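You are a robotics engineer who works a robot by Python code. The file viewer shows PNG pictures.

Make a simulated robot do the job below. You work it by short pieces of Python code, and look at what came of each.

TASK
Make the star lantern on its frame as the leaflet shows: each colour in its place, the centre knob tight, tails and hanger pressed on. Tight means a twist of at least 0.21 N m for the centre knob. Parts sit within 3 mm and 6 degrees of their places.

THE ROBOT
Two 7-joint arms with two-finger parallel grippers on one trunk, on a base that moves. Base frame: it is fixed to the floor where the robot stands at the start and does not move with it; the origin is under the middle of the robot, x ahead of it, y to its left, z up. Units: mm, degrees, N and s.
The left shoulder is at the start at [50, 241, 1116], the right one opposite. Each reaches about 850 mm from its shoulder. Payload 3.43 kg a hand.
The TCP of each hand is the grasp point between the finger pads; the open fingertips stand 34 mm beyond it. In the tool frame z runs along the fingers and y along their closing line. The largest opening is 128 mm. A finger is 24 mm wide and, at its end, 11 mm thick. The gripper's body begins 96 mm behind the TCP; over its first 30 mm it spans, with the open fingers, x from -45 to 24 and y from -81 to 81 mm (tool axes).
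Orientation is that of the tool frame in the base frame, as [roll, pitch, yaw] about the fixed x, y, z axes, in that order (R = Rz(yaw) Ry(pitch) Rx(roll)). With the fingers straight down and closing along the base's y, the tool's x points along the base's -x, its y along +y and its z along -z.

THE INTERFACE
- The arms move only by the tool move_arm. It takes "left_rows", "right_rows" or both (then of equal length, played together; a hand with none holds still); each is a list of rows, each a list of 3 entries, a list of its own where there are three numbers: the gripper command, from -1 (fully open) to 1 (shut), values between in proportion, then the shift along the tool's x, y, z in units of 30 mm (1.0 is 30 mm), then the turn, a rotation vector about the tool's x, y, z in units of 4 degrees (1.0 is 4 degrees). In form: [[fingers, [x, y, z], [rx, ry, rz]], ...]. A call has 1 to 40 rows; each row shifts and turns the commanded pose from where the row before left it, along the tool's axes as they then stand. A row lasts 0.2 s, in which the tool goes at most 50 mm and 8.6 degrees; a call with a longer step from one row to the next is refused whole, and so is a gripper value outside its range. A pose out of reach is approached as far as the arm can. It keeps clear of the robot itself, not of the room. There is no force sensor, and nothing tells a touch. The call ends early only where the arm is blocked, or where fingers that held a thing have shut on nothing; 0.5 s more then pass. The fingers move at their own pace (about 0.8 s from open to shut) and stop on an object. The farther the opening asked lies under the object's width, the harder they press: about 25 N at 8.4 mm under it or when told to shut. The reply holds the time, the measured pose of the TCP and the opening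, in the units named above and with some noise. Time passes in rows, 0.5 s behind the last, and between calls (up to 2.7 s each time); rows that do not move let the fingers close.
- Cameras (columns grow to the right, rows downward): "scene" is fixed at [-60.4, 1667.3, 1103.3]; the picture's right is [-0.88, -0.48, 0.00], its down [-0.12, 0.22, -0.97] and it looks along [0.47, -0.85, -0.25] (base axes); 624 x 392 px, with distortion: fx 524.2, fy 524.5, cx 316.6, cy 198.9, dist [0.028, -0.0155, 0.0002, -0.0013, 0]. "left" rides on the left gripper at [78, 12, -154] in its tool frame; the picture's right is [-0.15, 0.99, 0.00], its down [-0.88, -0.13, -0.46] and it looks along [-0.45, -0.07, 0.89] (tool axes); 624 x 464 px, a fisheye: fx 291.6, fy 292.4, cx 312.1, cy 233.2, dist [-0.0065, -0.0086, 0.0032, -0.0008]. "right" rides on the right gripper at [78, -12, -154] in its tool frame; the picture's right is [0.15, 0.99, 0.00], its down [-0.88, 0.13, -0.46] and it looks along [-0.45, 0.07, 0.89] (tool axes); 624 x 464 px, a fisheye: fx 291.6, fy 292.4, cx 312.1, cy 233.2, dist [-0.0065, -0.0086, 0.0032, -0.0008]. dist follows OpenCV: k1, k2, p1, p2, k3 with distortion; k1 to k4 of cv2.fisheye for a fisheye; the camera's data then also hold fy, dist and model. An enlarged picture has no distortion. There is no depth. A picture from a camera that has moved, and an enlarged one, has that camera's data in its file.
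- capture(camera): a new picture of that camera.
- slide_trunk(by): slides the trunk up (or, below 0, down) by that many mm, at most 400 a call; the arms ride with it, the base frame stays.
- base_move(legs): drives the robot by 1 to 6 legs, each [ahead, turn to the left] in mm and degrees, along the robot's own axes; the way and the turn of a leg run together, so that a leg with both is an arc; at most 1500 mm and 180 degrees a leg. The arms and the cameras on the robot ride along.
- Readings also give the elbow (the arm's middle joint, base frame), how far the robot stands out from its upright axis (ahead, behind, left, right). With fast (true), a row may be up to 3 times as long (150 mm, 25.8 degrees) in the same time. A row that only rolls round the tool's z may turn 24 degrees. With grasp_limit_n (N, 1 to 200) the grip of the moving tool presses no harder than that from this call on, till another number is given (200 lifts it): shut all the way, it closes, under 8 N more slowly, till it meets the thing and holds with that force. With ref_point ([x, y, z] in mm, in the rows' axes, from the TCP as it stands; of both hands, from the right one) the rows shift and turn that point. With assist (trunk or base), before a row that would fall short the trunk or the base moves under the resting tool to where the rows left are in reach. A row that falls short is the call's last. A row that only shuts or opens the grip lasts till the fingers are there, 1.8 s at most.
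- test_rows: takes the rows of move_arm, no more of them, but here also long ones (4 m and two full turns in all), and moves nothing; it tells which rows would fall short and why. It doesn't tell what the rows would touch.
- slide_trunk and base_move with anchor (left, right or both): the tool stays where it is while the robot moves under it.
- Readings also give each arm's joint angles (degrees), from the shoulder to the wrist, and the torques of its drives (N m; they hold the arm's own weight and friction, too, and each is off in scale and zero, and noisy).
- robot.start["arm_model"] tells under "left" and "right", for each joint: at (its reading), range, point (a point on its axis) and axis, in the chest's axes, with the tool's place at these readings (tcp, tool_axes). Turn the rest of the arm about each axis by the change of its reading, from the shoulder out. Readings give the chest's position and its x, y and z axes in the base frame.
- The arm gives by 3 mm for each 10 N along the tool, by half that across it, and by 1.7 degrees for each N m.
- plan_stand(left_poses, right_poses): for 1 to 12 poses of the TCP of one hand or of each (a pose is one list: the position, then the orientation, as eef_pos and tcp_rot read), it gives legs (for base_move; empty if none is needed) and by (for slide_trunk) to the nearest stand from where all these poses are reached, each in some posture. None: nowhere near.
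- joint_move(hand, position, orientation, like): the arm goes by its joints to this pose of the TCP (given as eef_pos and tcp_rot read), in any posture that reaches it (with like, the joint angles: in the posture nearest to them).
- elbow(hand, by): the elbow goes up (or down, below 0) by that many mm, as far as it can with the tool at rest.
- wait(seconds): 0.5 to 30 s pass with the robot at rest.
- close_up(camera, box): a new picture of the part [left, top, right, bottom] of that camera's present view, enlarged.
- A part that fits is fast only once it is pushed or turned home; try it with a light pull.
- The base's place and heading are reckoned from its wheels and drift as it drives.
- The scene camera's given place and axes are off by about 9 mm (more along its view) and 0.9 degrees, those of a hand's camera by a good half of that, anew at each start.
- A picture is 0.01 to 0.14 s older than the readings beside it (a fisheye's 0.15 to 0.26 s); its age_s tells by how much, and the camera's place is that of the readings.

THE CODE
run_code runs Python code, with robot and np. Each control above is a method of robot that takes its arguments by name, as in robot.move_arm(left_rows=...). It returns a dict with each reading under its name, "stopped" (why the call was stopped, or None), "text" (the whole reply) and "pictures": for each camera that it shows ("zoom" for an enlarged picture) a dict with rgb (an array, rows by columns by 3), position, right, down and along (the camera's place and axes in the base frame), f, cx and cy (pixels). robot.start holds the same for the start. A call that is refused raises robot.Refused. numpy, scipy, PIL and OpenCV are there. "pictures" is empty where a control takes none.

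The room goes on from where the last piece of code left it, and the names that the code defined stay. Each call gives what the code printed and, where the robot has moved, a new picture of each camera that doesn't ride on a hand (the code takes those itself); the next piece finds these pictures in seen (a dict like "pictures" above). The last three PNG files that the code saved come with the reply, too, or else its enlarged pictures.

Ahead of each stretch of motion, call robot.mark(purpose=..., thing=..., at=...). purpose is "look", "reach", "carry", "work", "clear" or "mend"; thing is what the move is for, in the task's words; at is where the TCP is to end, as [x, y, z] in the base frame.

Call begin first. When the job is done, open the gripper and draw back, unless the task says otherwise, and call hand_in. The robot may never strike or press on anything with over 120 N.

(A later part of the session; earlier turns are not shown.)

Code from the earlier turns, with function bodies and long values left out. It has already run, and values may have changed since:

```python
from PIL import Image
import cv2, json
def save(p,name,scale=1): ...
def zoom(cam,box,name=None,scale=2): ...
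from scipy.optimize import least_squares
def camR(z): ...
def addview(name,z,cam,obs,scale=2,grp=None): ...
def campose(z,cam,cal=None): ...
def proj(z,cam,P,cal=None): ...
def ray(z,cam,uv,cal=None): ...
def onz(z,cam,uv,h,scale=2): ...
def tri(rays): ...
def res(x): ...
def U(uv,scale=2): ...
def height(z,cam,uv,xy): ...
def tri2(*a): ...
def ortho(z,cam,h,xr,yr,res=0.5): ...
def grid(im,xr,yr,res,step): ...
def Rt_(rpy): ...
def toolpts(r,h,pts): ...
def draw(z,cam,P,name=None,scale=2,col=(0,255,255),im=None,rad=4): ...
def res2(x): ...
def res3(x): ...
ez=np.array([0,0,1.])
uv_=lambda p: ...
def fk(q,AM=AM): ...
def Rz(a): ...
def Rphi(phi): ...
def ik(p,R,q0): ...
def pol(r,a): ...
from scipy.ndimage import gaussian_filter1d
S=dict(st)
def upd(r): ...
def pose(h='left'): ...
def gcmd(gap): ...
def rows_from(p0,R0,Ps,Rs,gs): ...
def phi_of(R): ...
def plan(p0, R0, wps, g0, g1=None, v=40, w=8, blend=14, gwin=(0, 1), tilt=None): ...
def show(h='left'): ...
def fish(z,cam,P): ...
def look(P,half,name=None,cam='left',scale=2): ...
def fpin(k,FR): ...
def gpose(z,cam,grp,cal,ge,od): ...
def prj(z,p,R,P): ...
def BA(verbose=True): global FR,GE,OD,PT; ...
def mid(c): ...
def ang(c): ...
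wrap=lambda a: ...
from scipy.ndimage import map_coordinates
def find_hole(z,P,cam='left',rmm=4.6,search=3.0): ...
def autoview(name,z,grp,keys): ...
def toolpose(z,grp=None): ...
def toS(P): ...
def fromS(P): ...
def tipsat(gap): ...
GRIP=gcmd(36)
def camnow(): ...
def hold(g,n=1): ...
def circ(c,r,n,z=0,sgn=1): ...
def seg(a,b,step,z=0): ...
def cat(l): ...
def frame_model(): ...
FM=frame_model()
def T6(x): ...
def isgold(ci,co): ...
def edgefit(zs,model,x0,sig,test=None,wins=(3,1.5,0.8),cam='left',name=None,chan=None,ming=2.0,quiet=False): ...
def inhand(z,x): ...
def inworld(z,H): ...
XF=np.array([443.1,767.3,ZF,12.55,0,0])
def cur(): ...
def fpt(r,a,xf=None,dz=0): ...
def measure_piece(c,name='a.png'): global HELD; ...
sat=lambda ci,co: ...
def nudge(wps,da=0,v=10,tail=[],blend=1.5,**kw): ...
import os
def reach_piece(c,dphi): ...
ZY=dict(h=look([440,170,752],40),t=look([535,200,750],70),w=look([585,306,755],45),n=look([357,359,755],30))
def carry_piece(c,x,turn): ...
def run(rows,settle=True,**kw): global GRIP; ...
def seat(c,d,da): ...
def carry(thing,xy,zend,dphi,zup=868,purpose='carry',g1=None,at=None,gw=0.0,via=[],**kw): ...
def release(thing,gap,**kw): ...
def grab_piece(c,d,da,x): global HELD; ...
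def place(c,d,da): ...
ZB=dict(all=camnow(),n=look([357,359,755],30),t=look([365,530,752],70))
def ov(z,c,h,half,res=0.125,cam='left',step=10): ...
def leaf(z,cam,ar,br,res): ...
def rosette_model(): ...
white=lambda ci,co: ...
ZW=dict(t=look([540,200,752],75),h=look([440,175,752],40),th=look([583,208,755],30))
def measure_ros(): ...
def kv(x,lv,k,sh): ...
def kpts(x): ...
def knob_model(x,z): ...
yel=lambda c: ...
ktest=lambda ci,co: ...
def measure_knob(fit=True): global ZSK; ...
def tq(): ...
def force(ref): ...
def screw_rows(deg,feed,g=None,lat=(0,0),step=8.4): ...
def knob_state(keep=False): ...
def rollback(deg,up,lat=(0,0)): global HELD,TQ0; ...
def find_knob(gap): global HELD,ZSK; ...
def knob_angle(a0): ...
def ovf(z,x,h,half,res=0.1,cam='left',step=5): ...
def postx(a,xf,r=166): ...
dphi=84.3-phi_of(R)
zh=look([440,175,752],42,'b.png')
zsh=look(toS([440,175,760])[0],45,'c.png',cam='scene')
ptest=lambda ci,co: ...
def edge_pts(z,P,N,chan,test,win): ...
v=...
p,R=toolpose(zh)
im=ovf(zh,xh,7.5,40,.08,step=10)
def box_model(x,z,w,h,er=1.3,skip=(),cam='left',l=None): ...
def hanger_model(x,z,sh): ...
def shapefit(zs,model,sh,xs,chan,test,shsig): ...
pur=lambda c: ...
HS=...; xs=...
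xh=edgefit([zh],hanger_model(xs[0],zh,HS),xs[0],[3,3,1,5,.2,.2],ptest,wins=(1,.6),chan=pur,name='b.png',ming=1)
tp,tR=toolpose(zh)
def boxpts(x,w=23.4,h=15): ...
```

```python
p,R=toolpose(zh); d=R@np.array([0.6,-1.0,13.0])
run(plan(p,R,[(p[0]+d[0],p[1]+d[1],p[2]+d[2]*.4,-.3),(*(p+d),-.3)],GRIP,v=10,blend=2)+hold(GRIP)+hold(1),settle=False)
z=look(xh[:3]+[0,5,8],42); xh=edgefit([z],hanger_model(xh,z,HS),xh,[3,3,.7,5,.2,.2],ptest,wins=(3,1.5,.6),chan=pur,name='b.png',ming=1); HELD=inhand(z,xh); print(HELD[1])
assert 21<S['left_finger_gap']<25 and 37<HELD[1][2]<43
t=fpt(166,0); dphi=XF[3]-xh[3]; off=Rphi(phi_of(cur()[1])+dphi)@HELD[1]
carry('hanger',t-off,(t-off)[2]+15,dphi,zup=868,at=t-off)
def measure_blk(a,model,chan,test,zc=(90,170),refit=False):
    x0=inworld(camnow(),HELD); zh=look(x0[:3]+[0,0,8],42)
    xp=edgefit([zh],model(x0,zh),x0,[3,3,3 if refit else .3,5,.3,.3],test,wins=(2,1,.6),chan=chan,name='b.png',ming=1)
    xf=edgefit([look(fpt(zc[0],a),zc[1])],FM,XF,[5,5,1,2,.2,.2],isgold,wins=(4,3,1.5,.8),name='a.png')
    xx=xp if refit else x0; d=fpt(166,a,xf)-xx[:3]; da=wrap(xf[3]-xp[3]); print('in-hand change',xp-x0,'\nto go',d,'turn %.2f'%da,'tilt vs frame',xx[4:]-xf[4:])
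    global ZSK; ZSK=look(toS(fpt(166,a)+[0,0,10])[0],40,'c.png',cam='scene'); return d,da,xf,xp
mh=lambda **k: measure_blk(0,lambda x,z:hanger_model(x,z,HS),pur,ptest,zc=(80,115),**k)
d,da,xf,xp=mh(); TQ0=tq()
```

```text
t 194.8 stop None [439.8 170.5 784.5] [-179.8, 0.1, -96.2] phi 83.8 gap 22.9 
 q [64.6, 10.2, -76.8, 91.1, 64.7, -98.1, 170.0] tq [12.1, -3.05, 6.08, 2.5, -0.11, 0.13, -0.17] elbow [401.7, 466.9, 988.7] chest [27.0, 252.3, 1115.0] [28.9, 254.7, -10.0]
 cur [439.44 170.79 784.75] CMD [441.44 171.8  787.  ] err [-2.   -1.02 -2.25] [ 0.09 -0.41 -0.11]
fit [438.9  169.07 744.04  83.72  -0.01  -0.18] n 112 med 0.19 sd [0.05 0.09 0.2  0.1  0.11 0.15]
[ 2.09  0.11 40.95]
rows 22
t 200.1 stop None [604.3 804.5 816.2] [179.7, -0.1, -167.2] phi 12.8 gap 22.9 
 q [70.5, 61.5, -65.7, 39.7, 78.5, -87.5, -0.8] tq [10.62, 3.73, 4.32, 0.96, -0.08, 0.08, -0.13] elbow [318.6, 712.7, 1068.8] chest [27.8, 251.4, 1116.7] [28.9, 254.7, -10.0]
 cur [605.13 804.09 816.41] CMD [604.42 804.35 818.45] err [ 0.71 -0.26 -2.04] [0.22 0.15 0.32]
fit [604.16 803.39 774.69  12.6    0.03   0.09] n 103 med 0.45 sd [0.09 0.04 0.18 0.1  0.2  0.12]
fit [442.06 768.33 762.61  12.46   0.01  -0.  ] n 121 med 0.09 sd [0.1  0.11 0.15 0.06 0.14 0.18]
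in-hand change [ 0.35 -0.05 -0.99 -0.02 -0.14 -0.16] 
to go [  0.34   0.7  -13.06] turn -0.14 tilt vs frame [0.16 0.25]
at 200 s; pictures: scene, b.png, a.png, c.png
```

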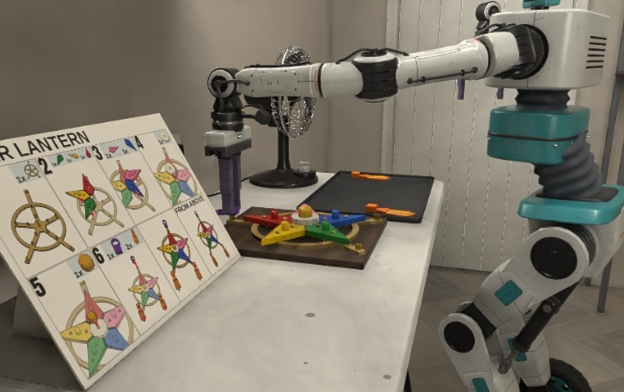

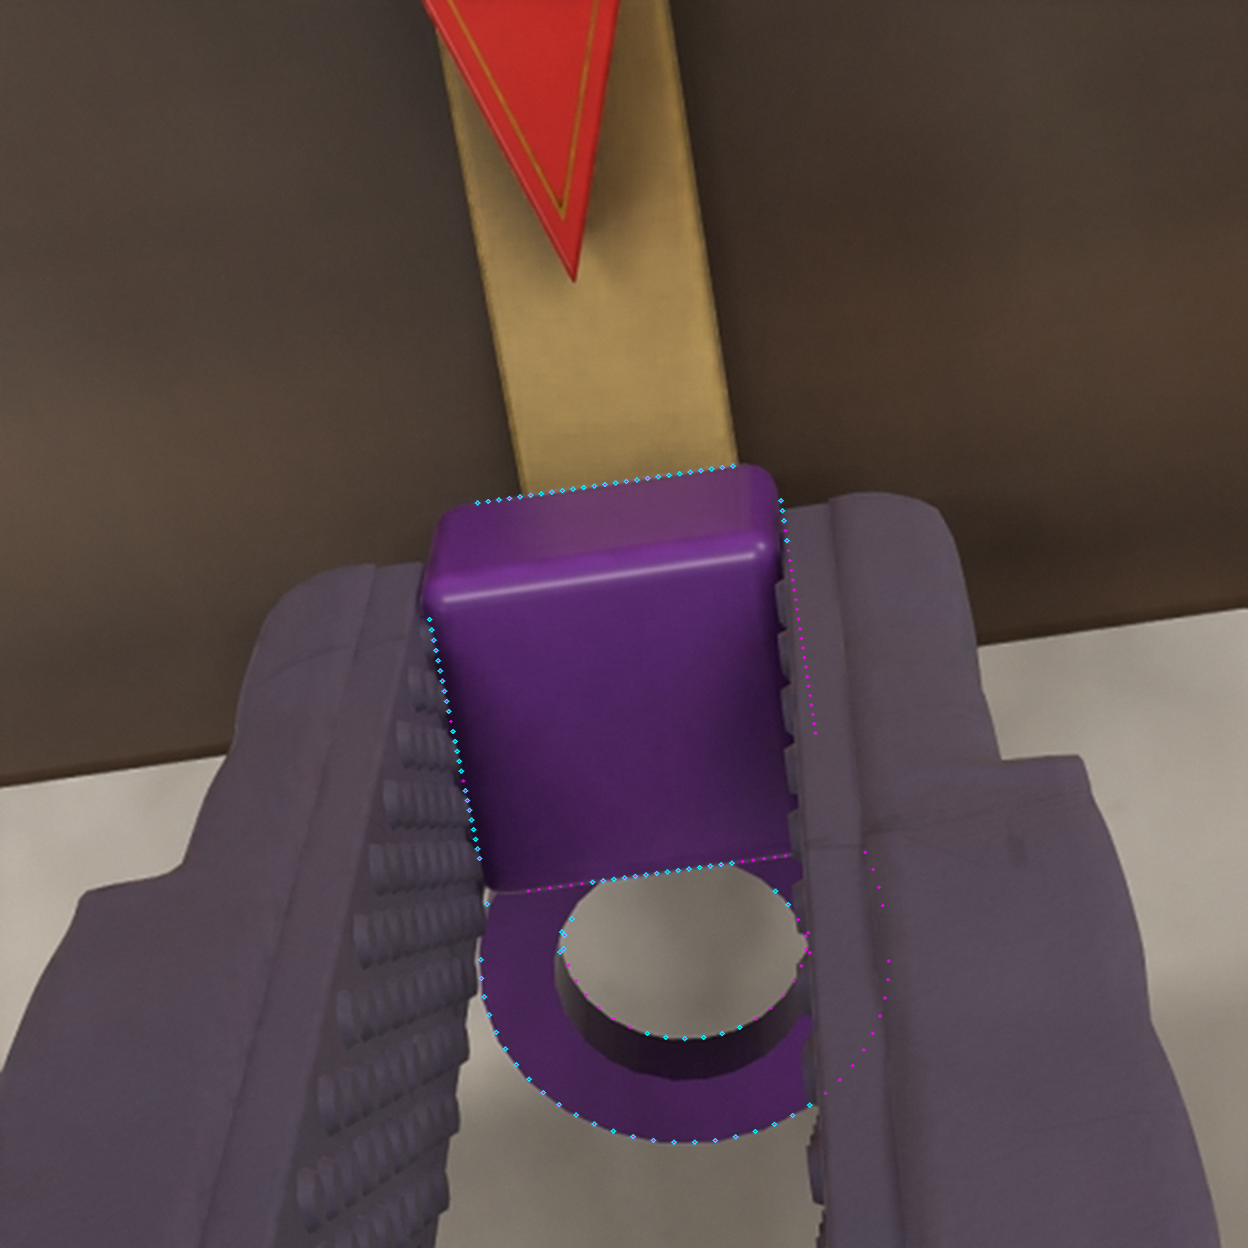

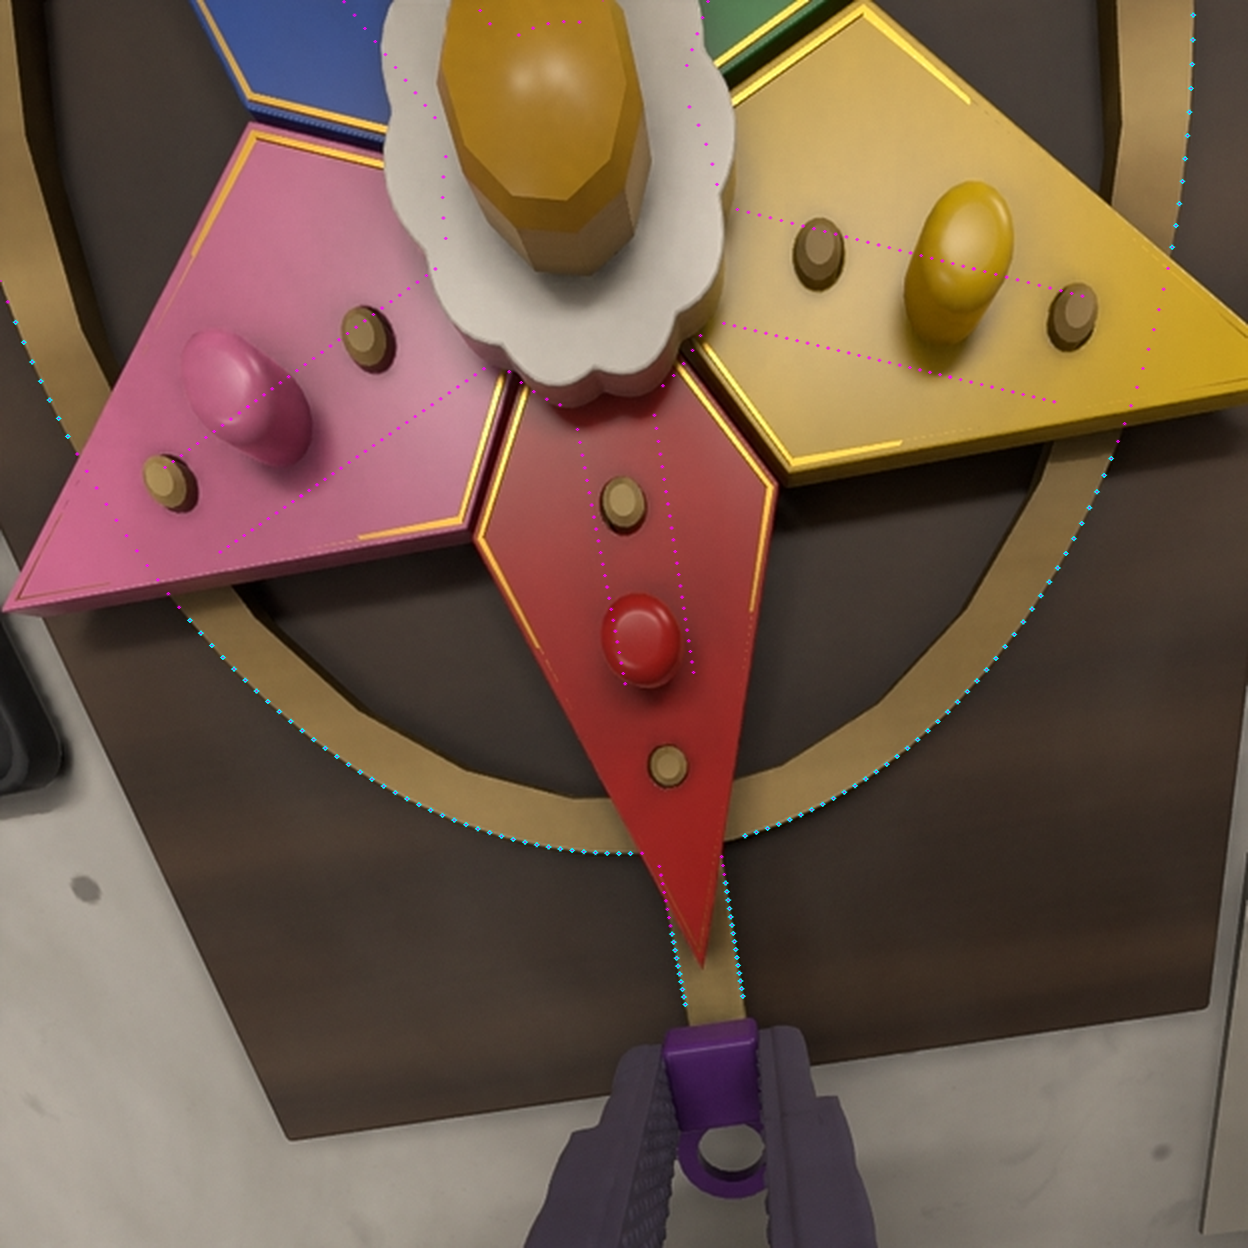

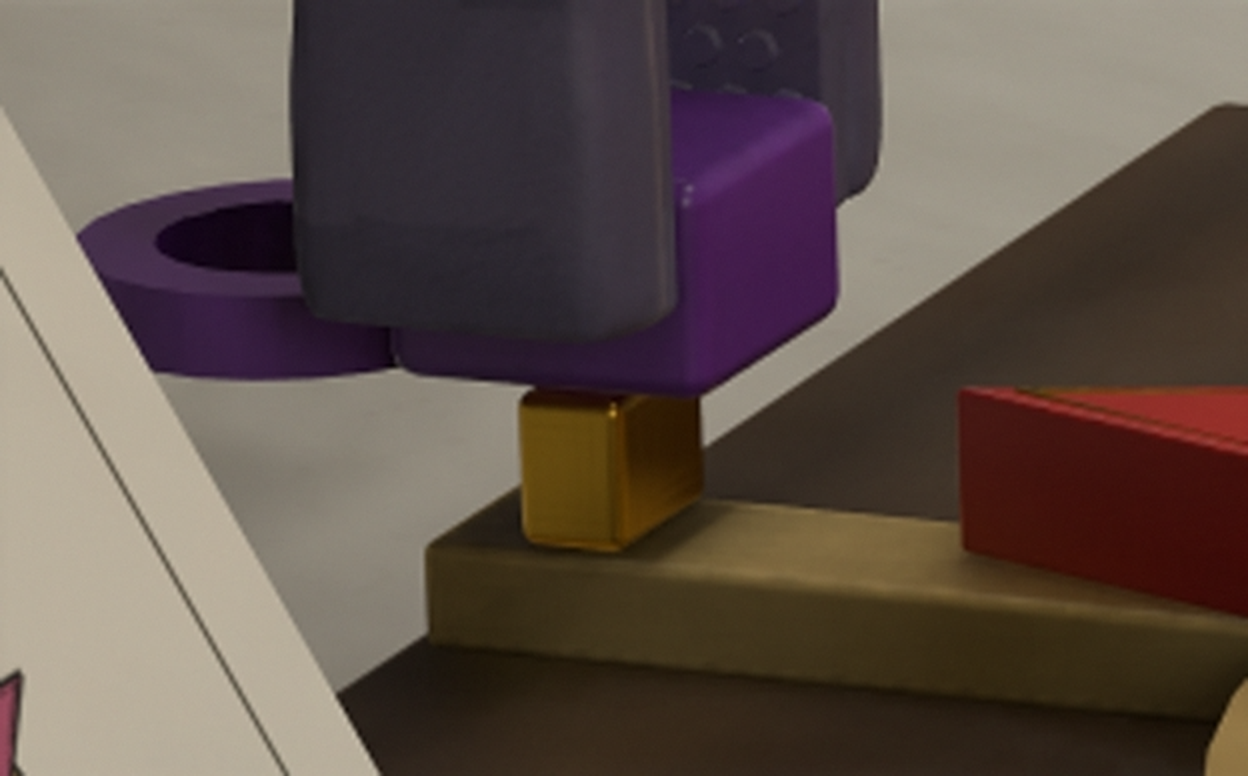

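```python
robot.mark(purpose='work',thing='hanger',at=[float(v) for v in cur()[0]+d])
nudge([[d[0]*.8,d[1],-1.5],[d[0]*.8,d[1],d[2]+0.5]],da,v=4); force(TQ0)
d,da,xf,xp=mh(); os.remove('a.png')
```

```text
t 201.9 stop None [604.6 804.7 804.8] [179.8, -0.1, -167.7] phi 12.3 gap 22.9 
 q [69.4, 60.8, -65.5, 38.4, 78.8, -86.2, -2.0] tq [10.47, 3.45, 4.2, 1.01, -0.09, 0.05, -0.15] elbow [319.2, 711.1, 1062.0] chest [27.8, 251.4, 1116.7] [28.9, 254.7, -10.0]
 cur [604.08 804.85 805.14] CMD [604.73 805.02 805.89] err [-0.66 -0.17 -0.75] [ 0.15  0.19 -0.04]
 force on tool [0.08 0.06 0.44] dtau7 -0.02
fit [601.47 804.67 763.88  12.12  -0.08   0.19] n 84 med 0.43 sd [0.11 0.05 0.21 0.11 0.21 0.12]
fit [439.49 769.06 762.51  12.47   0.02  -0.  ] n 120 med 0.10 sd [0.1  0.12 0.14 0.06 0.14 0.18]
in-hand change [ 0.15 -0.08 -0.67  0.01 -0.22 -0.15] 
to go [ 0.26  0.14 -2.01] turn 0.34 tilt vs frame [0.11 0.35]
at 202 s; pictures: scene, b.png, c.png
```

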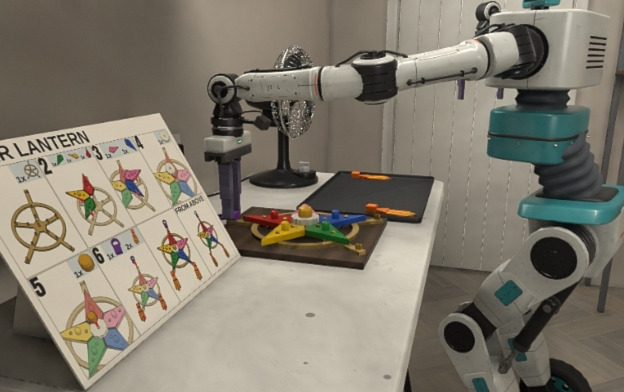

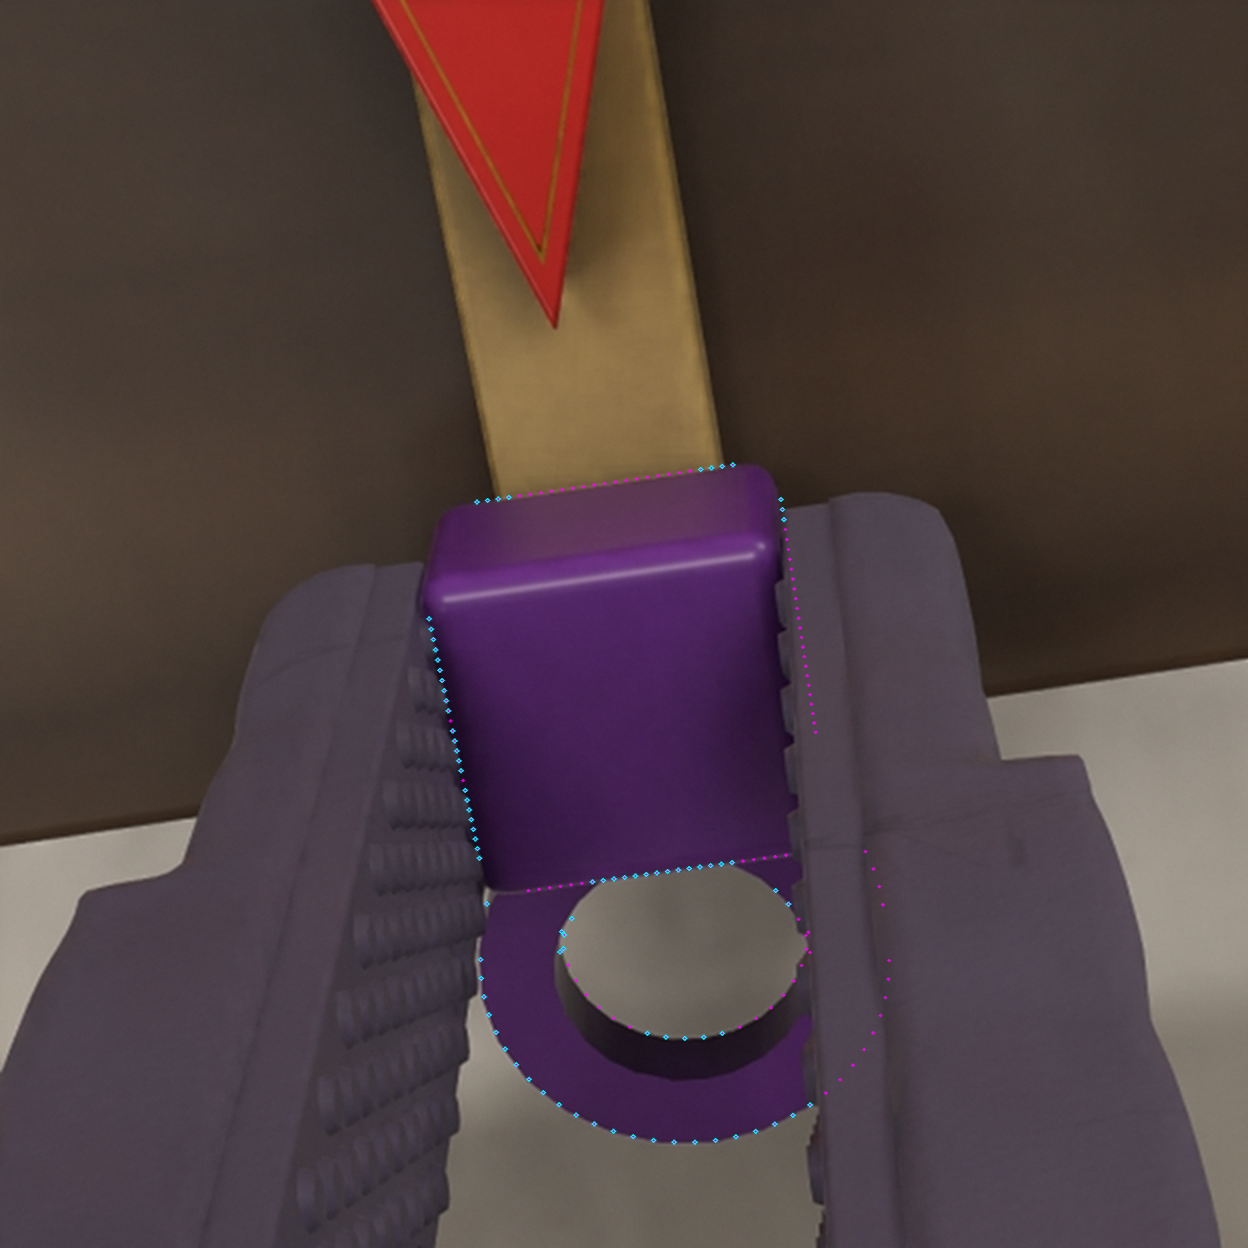

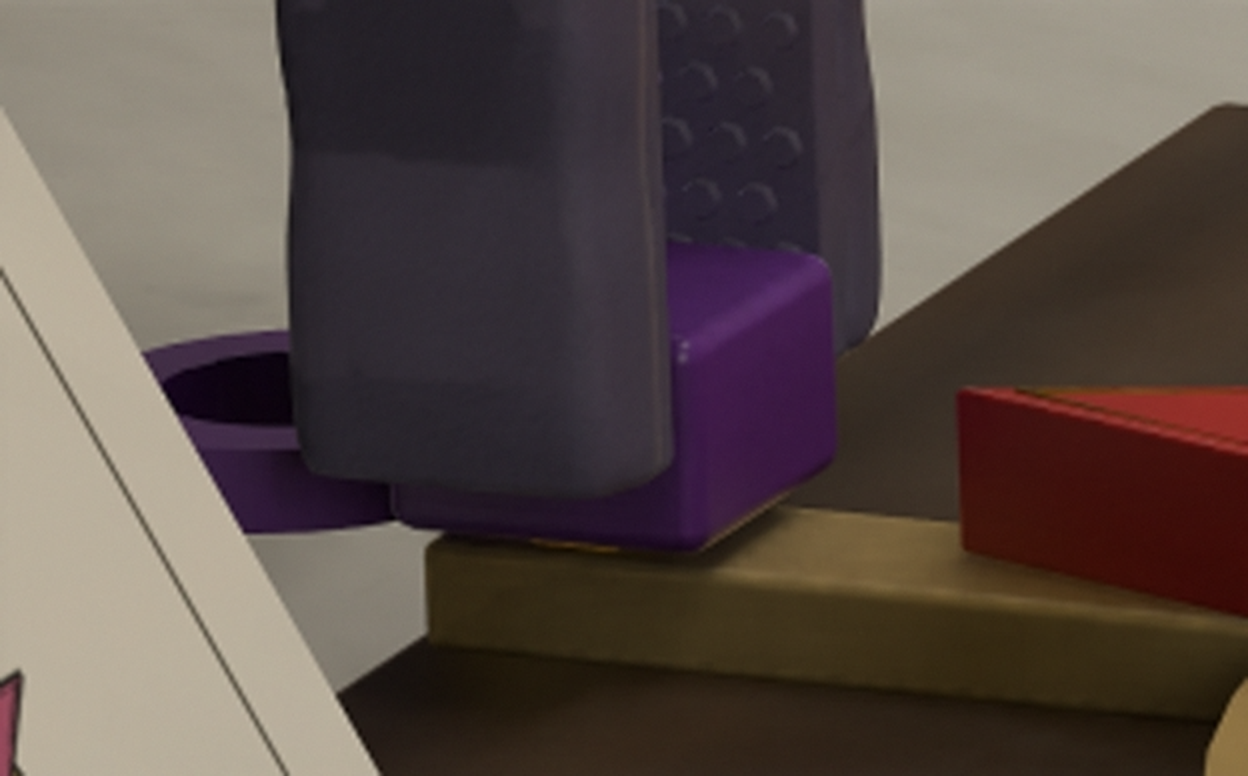

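```python
TQ0=(TQ0+tq())/2
nudge([[0,0,-7]],0,v=4); force(TQ0)
d,da,xf,xp=mh(); os.remove('a.png')
```

```text
t 203.3 stop None [604.1 804.8 802.6] [-179.8, 0.0, -167.6] phi 12.4 gap 22.9 
 q [69.1, 60.5, -65.2, 37.6, 78.9, -85.9, -2.5] tq [6.61, 2.16, 2.77, 0.9, 0.1, 0.39, -0.16] elbow [323.6, 712.7, 1063.3] chest [27.4, 250.2, 1116.4] [28.9, 254.7, -10.0]
 cur [604.13 805.08 803.19] CMD [604.76 805.   798.89] err [-0.63  0.08  4.3 ] [-0.14 -0.05  0.06]
 force on tool [-1.3   0.33  9.88] dtau7 -0.02
fit [602.33 804.83 762.13  12.3   -0.34  -0.12] n 86 med 0.57 sd [0.11 0.04 0.21 0.1  0.2  0.11]
fit [440.2  768.79 762.09  12.56   0.04  -0.01] n 121 med 0.10 sd [0.1  0.12 0.14 0.06 0.14 0.18]
in-hand change [ 0.19 -0.13 -0.7   0.08 -0.26 -0.16] 
to go [ 0.09 -0.08 -0.67] turn 0.26 tilt vs frame [-0.12  0.06]
at 203 s; pictures: scene, b.png, c.png
```

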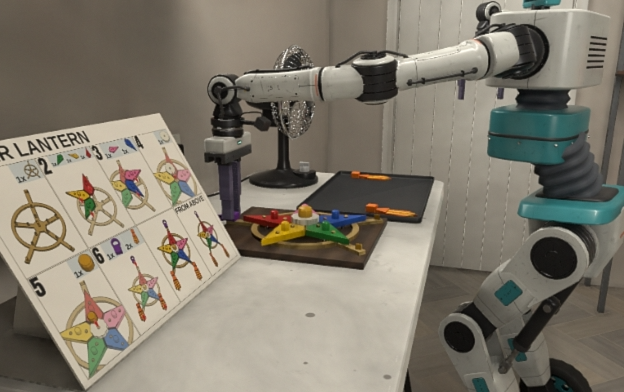

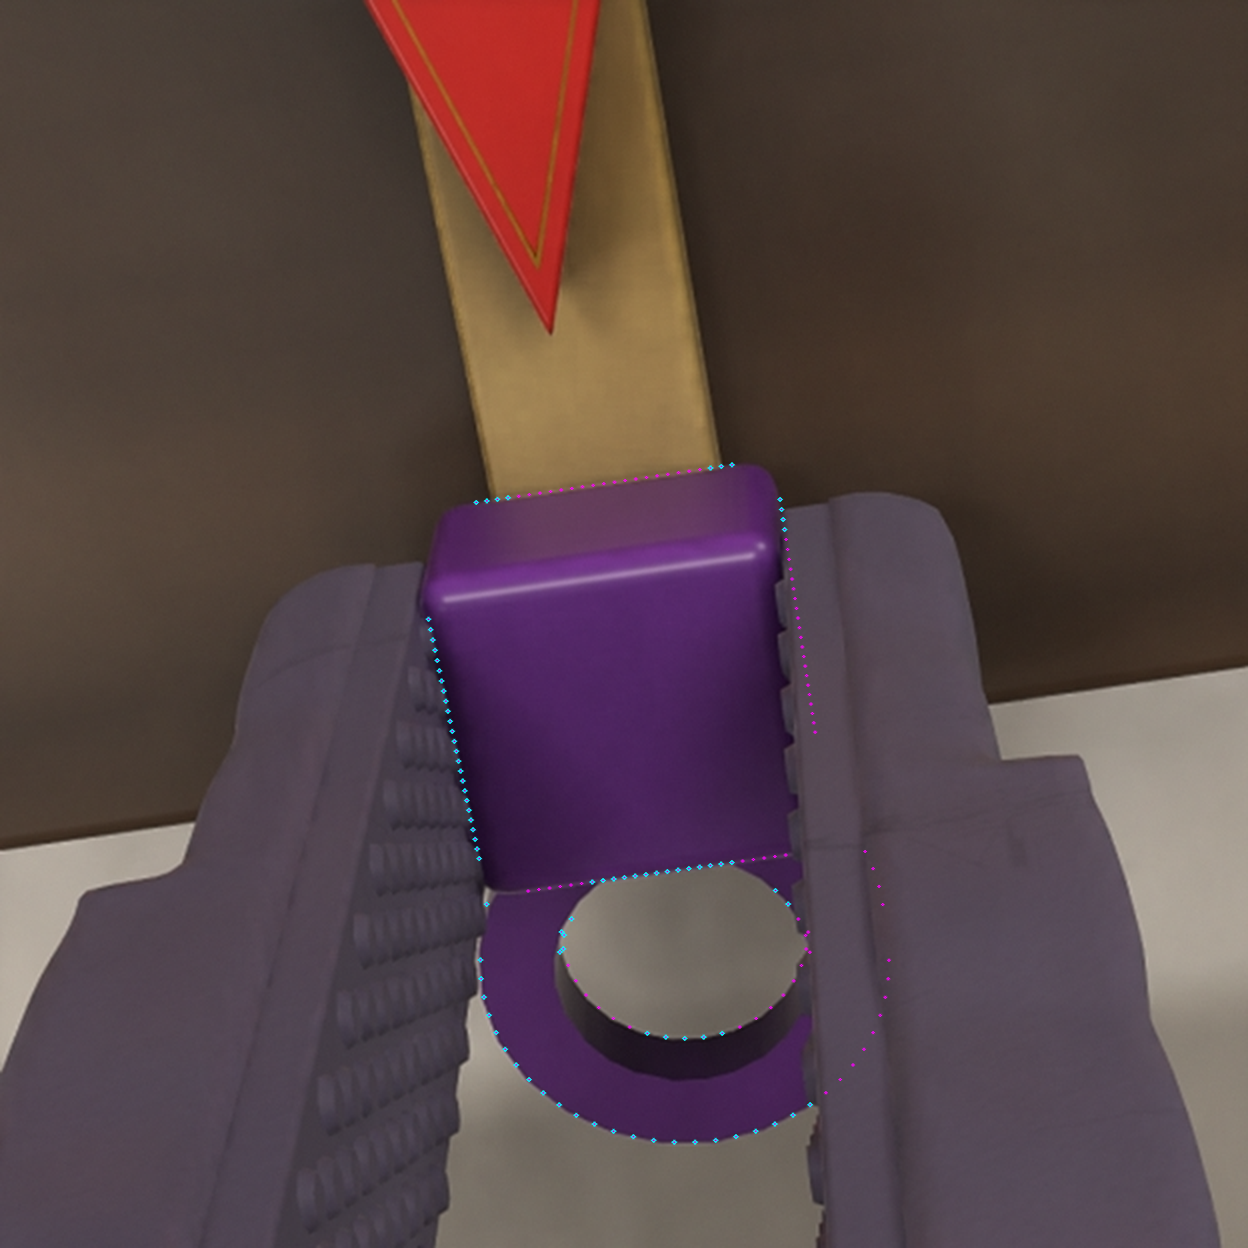

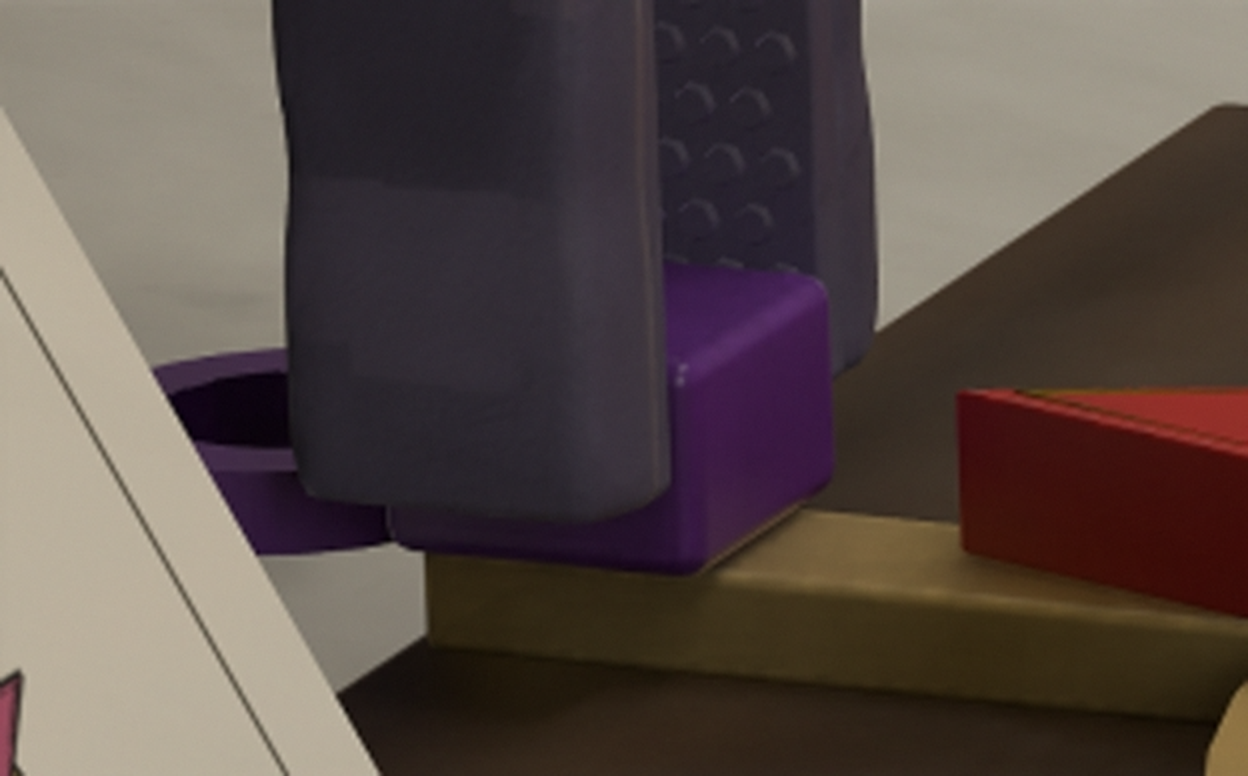

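```python
nudge([[0,0,-4.5]],0,v=4); force(TQ0)
d,da,xf,xp=mh(); save(ZSK,'p1.png',2)
nudge([[0,0,12.3]],0,v=4); force(TQ0)
d,da,xf,xp=mh(); os.remove('a.png'); os.remove('b.png')
```

```text
t 204.6 stop None [604.1 804.7 802.5] [-179.9, 0.1, -167.6] phi 12.4 gap 22.9 
 q [69.1, 60.2, -65.2, 37.0, 78.8, -85.8, -2.8] tq [3.21, 0.32, 0.97, 0.65, 0.31, 0.53, -0.08] elbow [321.1, 710.3, 1061.6] chest [26.5, 250.6, 1116.4] [28.9, 254.7, -10.0]
 cur [604.1  804.98 803.1 ] CMD [604.76 805.01 794.39] err [-0.65 -0.03  8.71] [-0.05 -0.1   0.08]
 force on tool [-1.97  0.88 19.37] dtau7 0.06
fit [602.22 804.77 762.18  12.3   -0.27  -0.07] n 84 med 0.43 sd [0.12 0.05 0.22 0.11 0.21 0.12]
fit [440.14 768.75 762.11  12.54   0.03  -0.  ] n 121 med 0.10 sd [0.1  0.12 0.14 0.06 0.14 0.18]
in-hand change [ 0.12 -0.13 -0.58  0.05 -0.24 -0.1 ] 
to go [ 0.08 -0.11 -0.62] turn 0.23 tilt vs frame [-0.05  0.03]
t 206.5 stop None [605.3 804.5 805.1] [-179.9, 0.2, -167.6] phi 12.4 gap 22.9 
 q [69.0, 61.1, -64.9, 38.7, 78.7, -86.0, -1.9] tq [11.85, 3.59, 4.31, 0.95, -0.29, -0.02, -0.23] elbow [319.6, 710.9, 1065.8] chest [27.6, 250.7, 1117.8] [28.9, 254.7, -10.0]
 cur [604.46 805.42 805.32] CMD [604.77 805.   806.69] err [-0.32  0.41 -1.38] [ 0.01 -0.23  0.14]
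 force on tool [ 0.41 -0.51 -2.37] dtau7 -0.09
fit [601.83 805.89 764.01  12.43  -0.15  -0.24] n 85 med 0.43 sd [0.12 0.05 0.22 0.11 0.21 0.12]
fit [439.95 769.43 762.96  12.68   0.1   -0.05] n 120 med 0.10 sd [0.1  0.12 0.15 0.06 0.14 0.18]
in-hand change [ 0.11 -0.15 -0.57  0.05 -0.24 -0.11] 
to go [ 0.18 -0.16 -1.41] turn 0.26 tilt vs frame [-0.01 -0.08]
at 206 s; pictures: scene, p1.png, c.png
```

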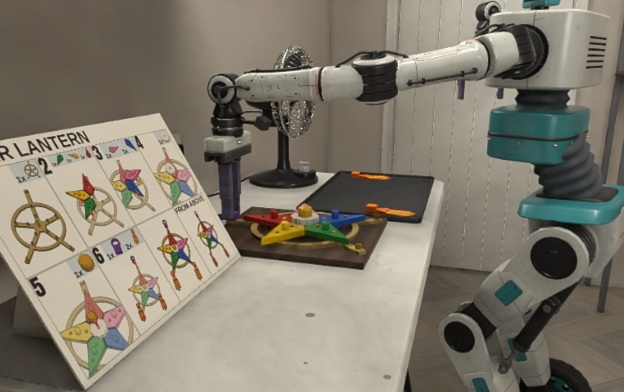

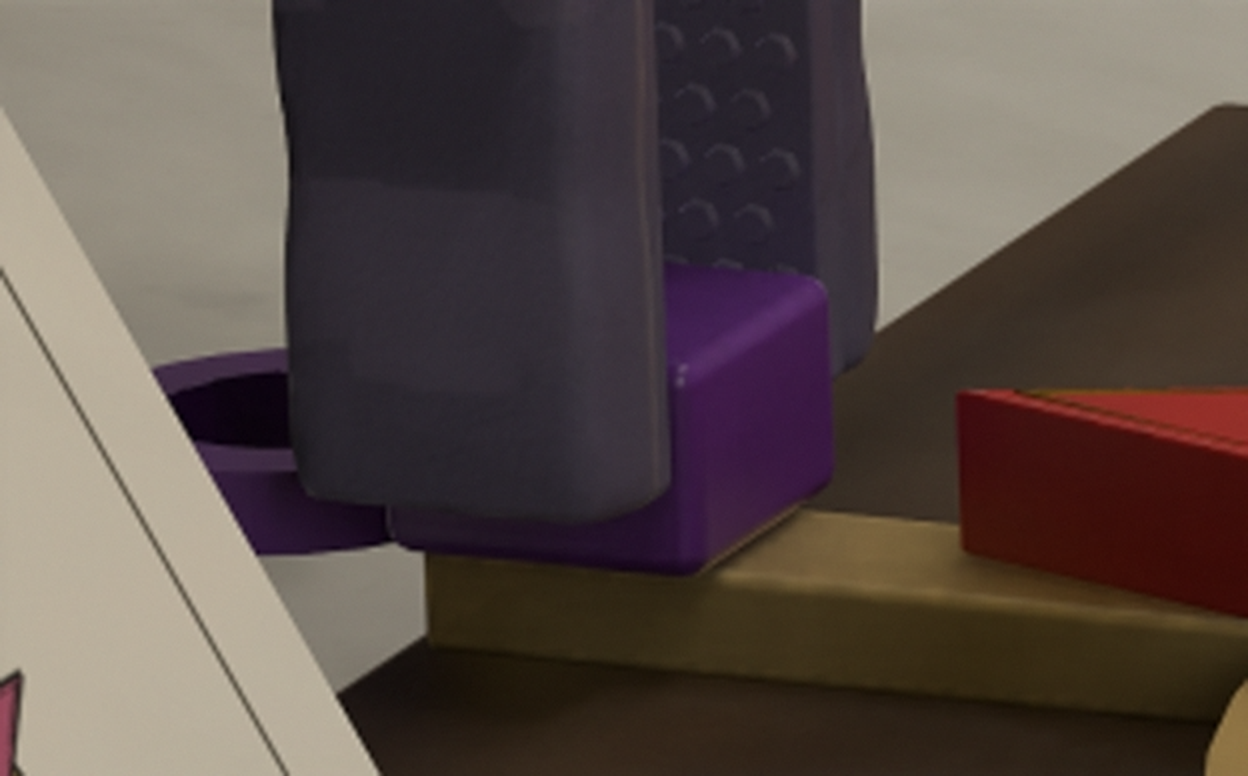

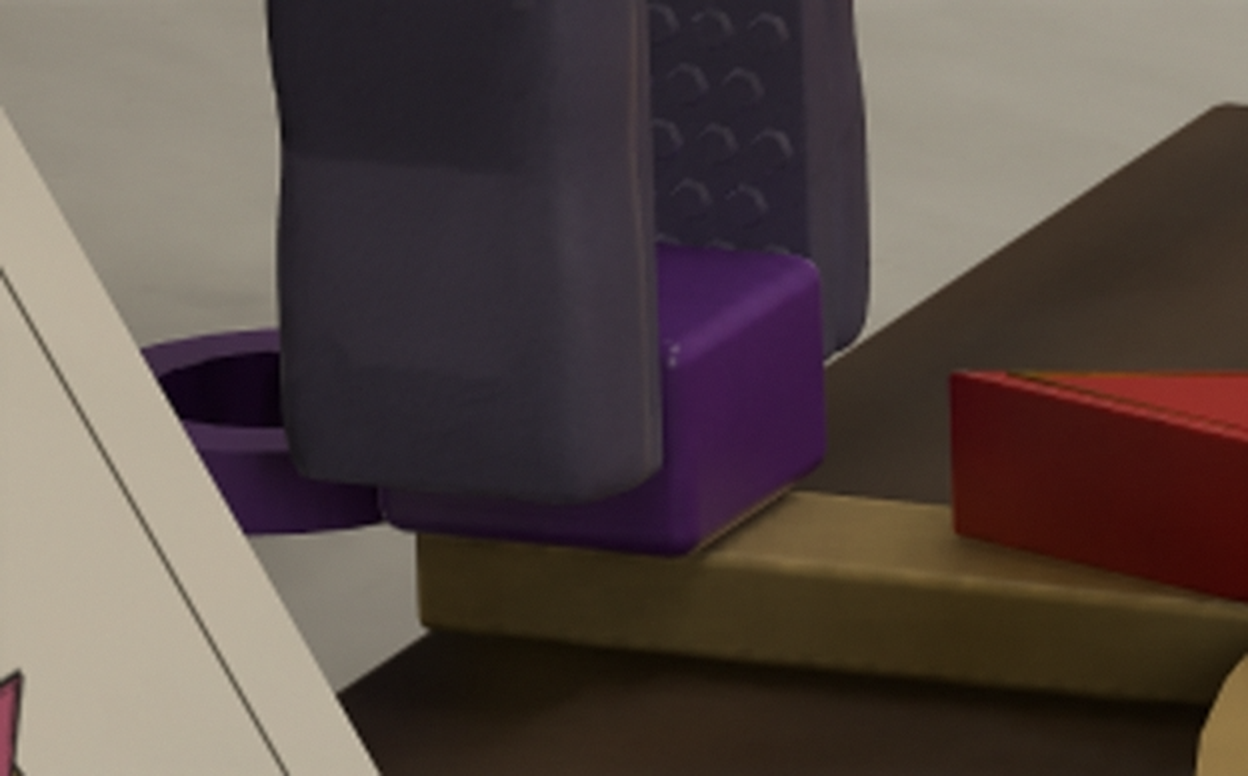

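```python
def tail_model(x,z,sh):
    R,t=T6(x); c=(campose(z,'left')[0]-t)@R; l=box_model(x,z,sh[0],sh[1],skip=(2,))
    for (xa,ya),(xb,yb),h,(y0a,y0b) in (((-17,sh[2]),(-37,sh[3]),8,(9,16.5)),((-44,sh[4]),(-84,sh[5]),4,(17.5,20.5))):
        for sg in (1,-1):
            n=14; u=np.linspace(0,1,n); P=np.c_[xa+(xb-xa)*u,sg*(ya+(yb-ya)*u),np.full(n,h)]; N=np.array([(y0b-y0a),sg*(xa-xb),0.]); N/=np.linalg.norm(N)
            if (c-[xa,sg*y0a,h])@N>0: P[:,2]=0
            l.append((P,np.tile(N,(n,1))))
    return cat(l)
org=lambda c:(c[:,0]-c[:,1])*200/(c[:,0]+c[:,1]+120)
otest=lambda ci,co: ci[0]>1.6*ci[1] and co[0]<1.5*co[1]+3
ZW['t2']=ZW['t']
TS,xs=shapefit([ZW['t'],ZB['t']],tail_model,[23.9,15.2,9,16.5,17.5,20.5],[[581.5,212.3,743.5,15.7],[389,533.3,743.5,5.5]],org,otest,np.array([.2,.2,2,2,2,2]))
xt2,xt1=xs
nudge([[-0.3,0,-3.4]],0,v=4,settle=False); force(TQ0)
release('hanger',40)
carry('tail',xt1,800,xt1[3]-phi_of(cur()[1]),zup=862,purpose='reach',at=[xt1[0],xt1[1],783])
z=look(xt1[:3]+[-35,0,5],62); xt1=edgefit([z],tail_model(xt1,z,TS),xt1,[4,4,1,5,.2,.2],otest,wins=(4,2,1,.6),chan=org,name='b.png',ming=1); print(inhand(z,xt1)[1],xt1[3]-phi_of(toolpose(z)[1]))
look(toS(fpt(166,0)+[0,0,10])[0],40,'c.png',cam='scene'); os.remove('p1.png')
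```

```text
shape [23.89 16.14  8.86 16.66 18.17 20.84] med 0.15271106572760962 
 [[581.46 212.38 743.9   15.51]
 [389.54 532.55 742.81   5.37]]
t 207.2 stop None [604.9 804.9 803.3] [-179.9, 0.1, -167.6] phi 12.4 gap 22.9 
 q [68.9, 60.7, -64.9, 38.1, 78.6, -86.0, -2.1] tq [9.47, 2.65, 3.52, 1.03, 0.03, -0.65, -0.19] elbow [316.8, 708.7, 1064.2] chest [27.5, 250.6, 1117.9] [28.9, 254.7, -10.0]
 cur [604.62 804.75 803.61] CMD [604.46 805.   803.29] err [ 0.16 -0.25  0.32] [-0.03 -0.11  0.09]
 force on tool [2.35 1.27 1.44] dtau7 -0.05
t 208.4 stop None [604.7 805.2 802.8] [-179.9, 0.1, -167.6] phi 12.4 gap 39.8 
 q [68.8, 60.6, -64.9, 37.8, 78.7, -85.8, -2.3] tq [10.51, 3.32, 3.89, 0.78, -0.18, 0.01, -0.17] elbow [322.5, 709.9, 1064.7] chest [27.5, 250.5, 1117.9] [28.9, 254.7, -10.0]
 cur [604.59 805.4  802.57] CMD [604.46 805.   803.29] err [ 0.13  0.4  -0.72] [-0.06 -0.08  0.1 ]
rows 14
t 212.2 stop None [388.9 532.6 799.9] [179.8, -0.5, -174.6] phi 5.4 gap 39.8 
 q [50.2, 83.0, -66.3, 131.1, 76.3, -81.4, 63.5] tq [4.99, 4.28, 5.97, 1.45, -0.02, 0.05, -0.15] elbow [219.2, 771.8, 1087.9] chest [27.5, 250.5, 1117.9] [28.9, 254.7, -10.0]
 cur [389.   532.74 800.15] CMD [389.54 532.55 800.  ] err [-0.54  0.2   0.15] [0.15 0.47 0.08]
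fit [389.6  532.52 744.99   5.69  -0.02   0.18] n 122 med 0.19 sd [0.21 0.06 0.43 0.05 0.18 0.19]
[-0.86 -0.58 55.41] 0.1942819533660769
at 212 s; pictures: scene, b.png, c.png
```

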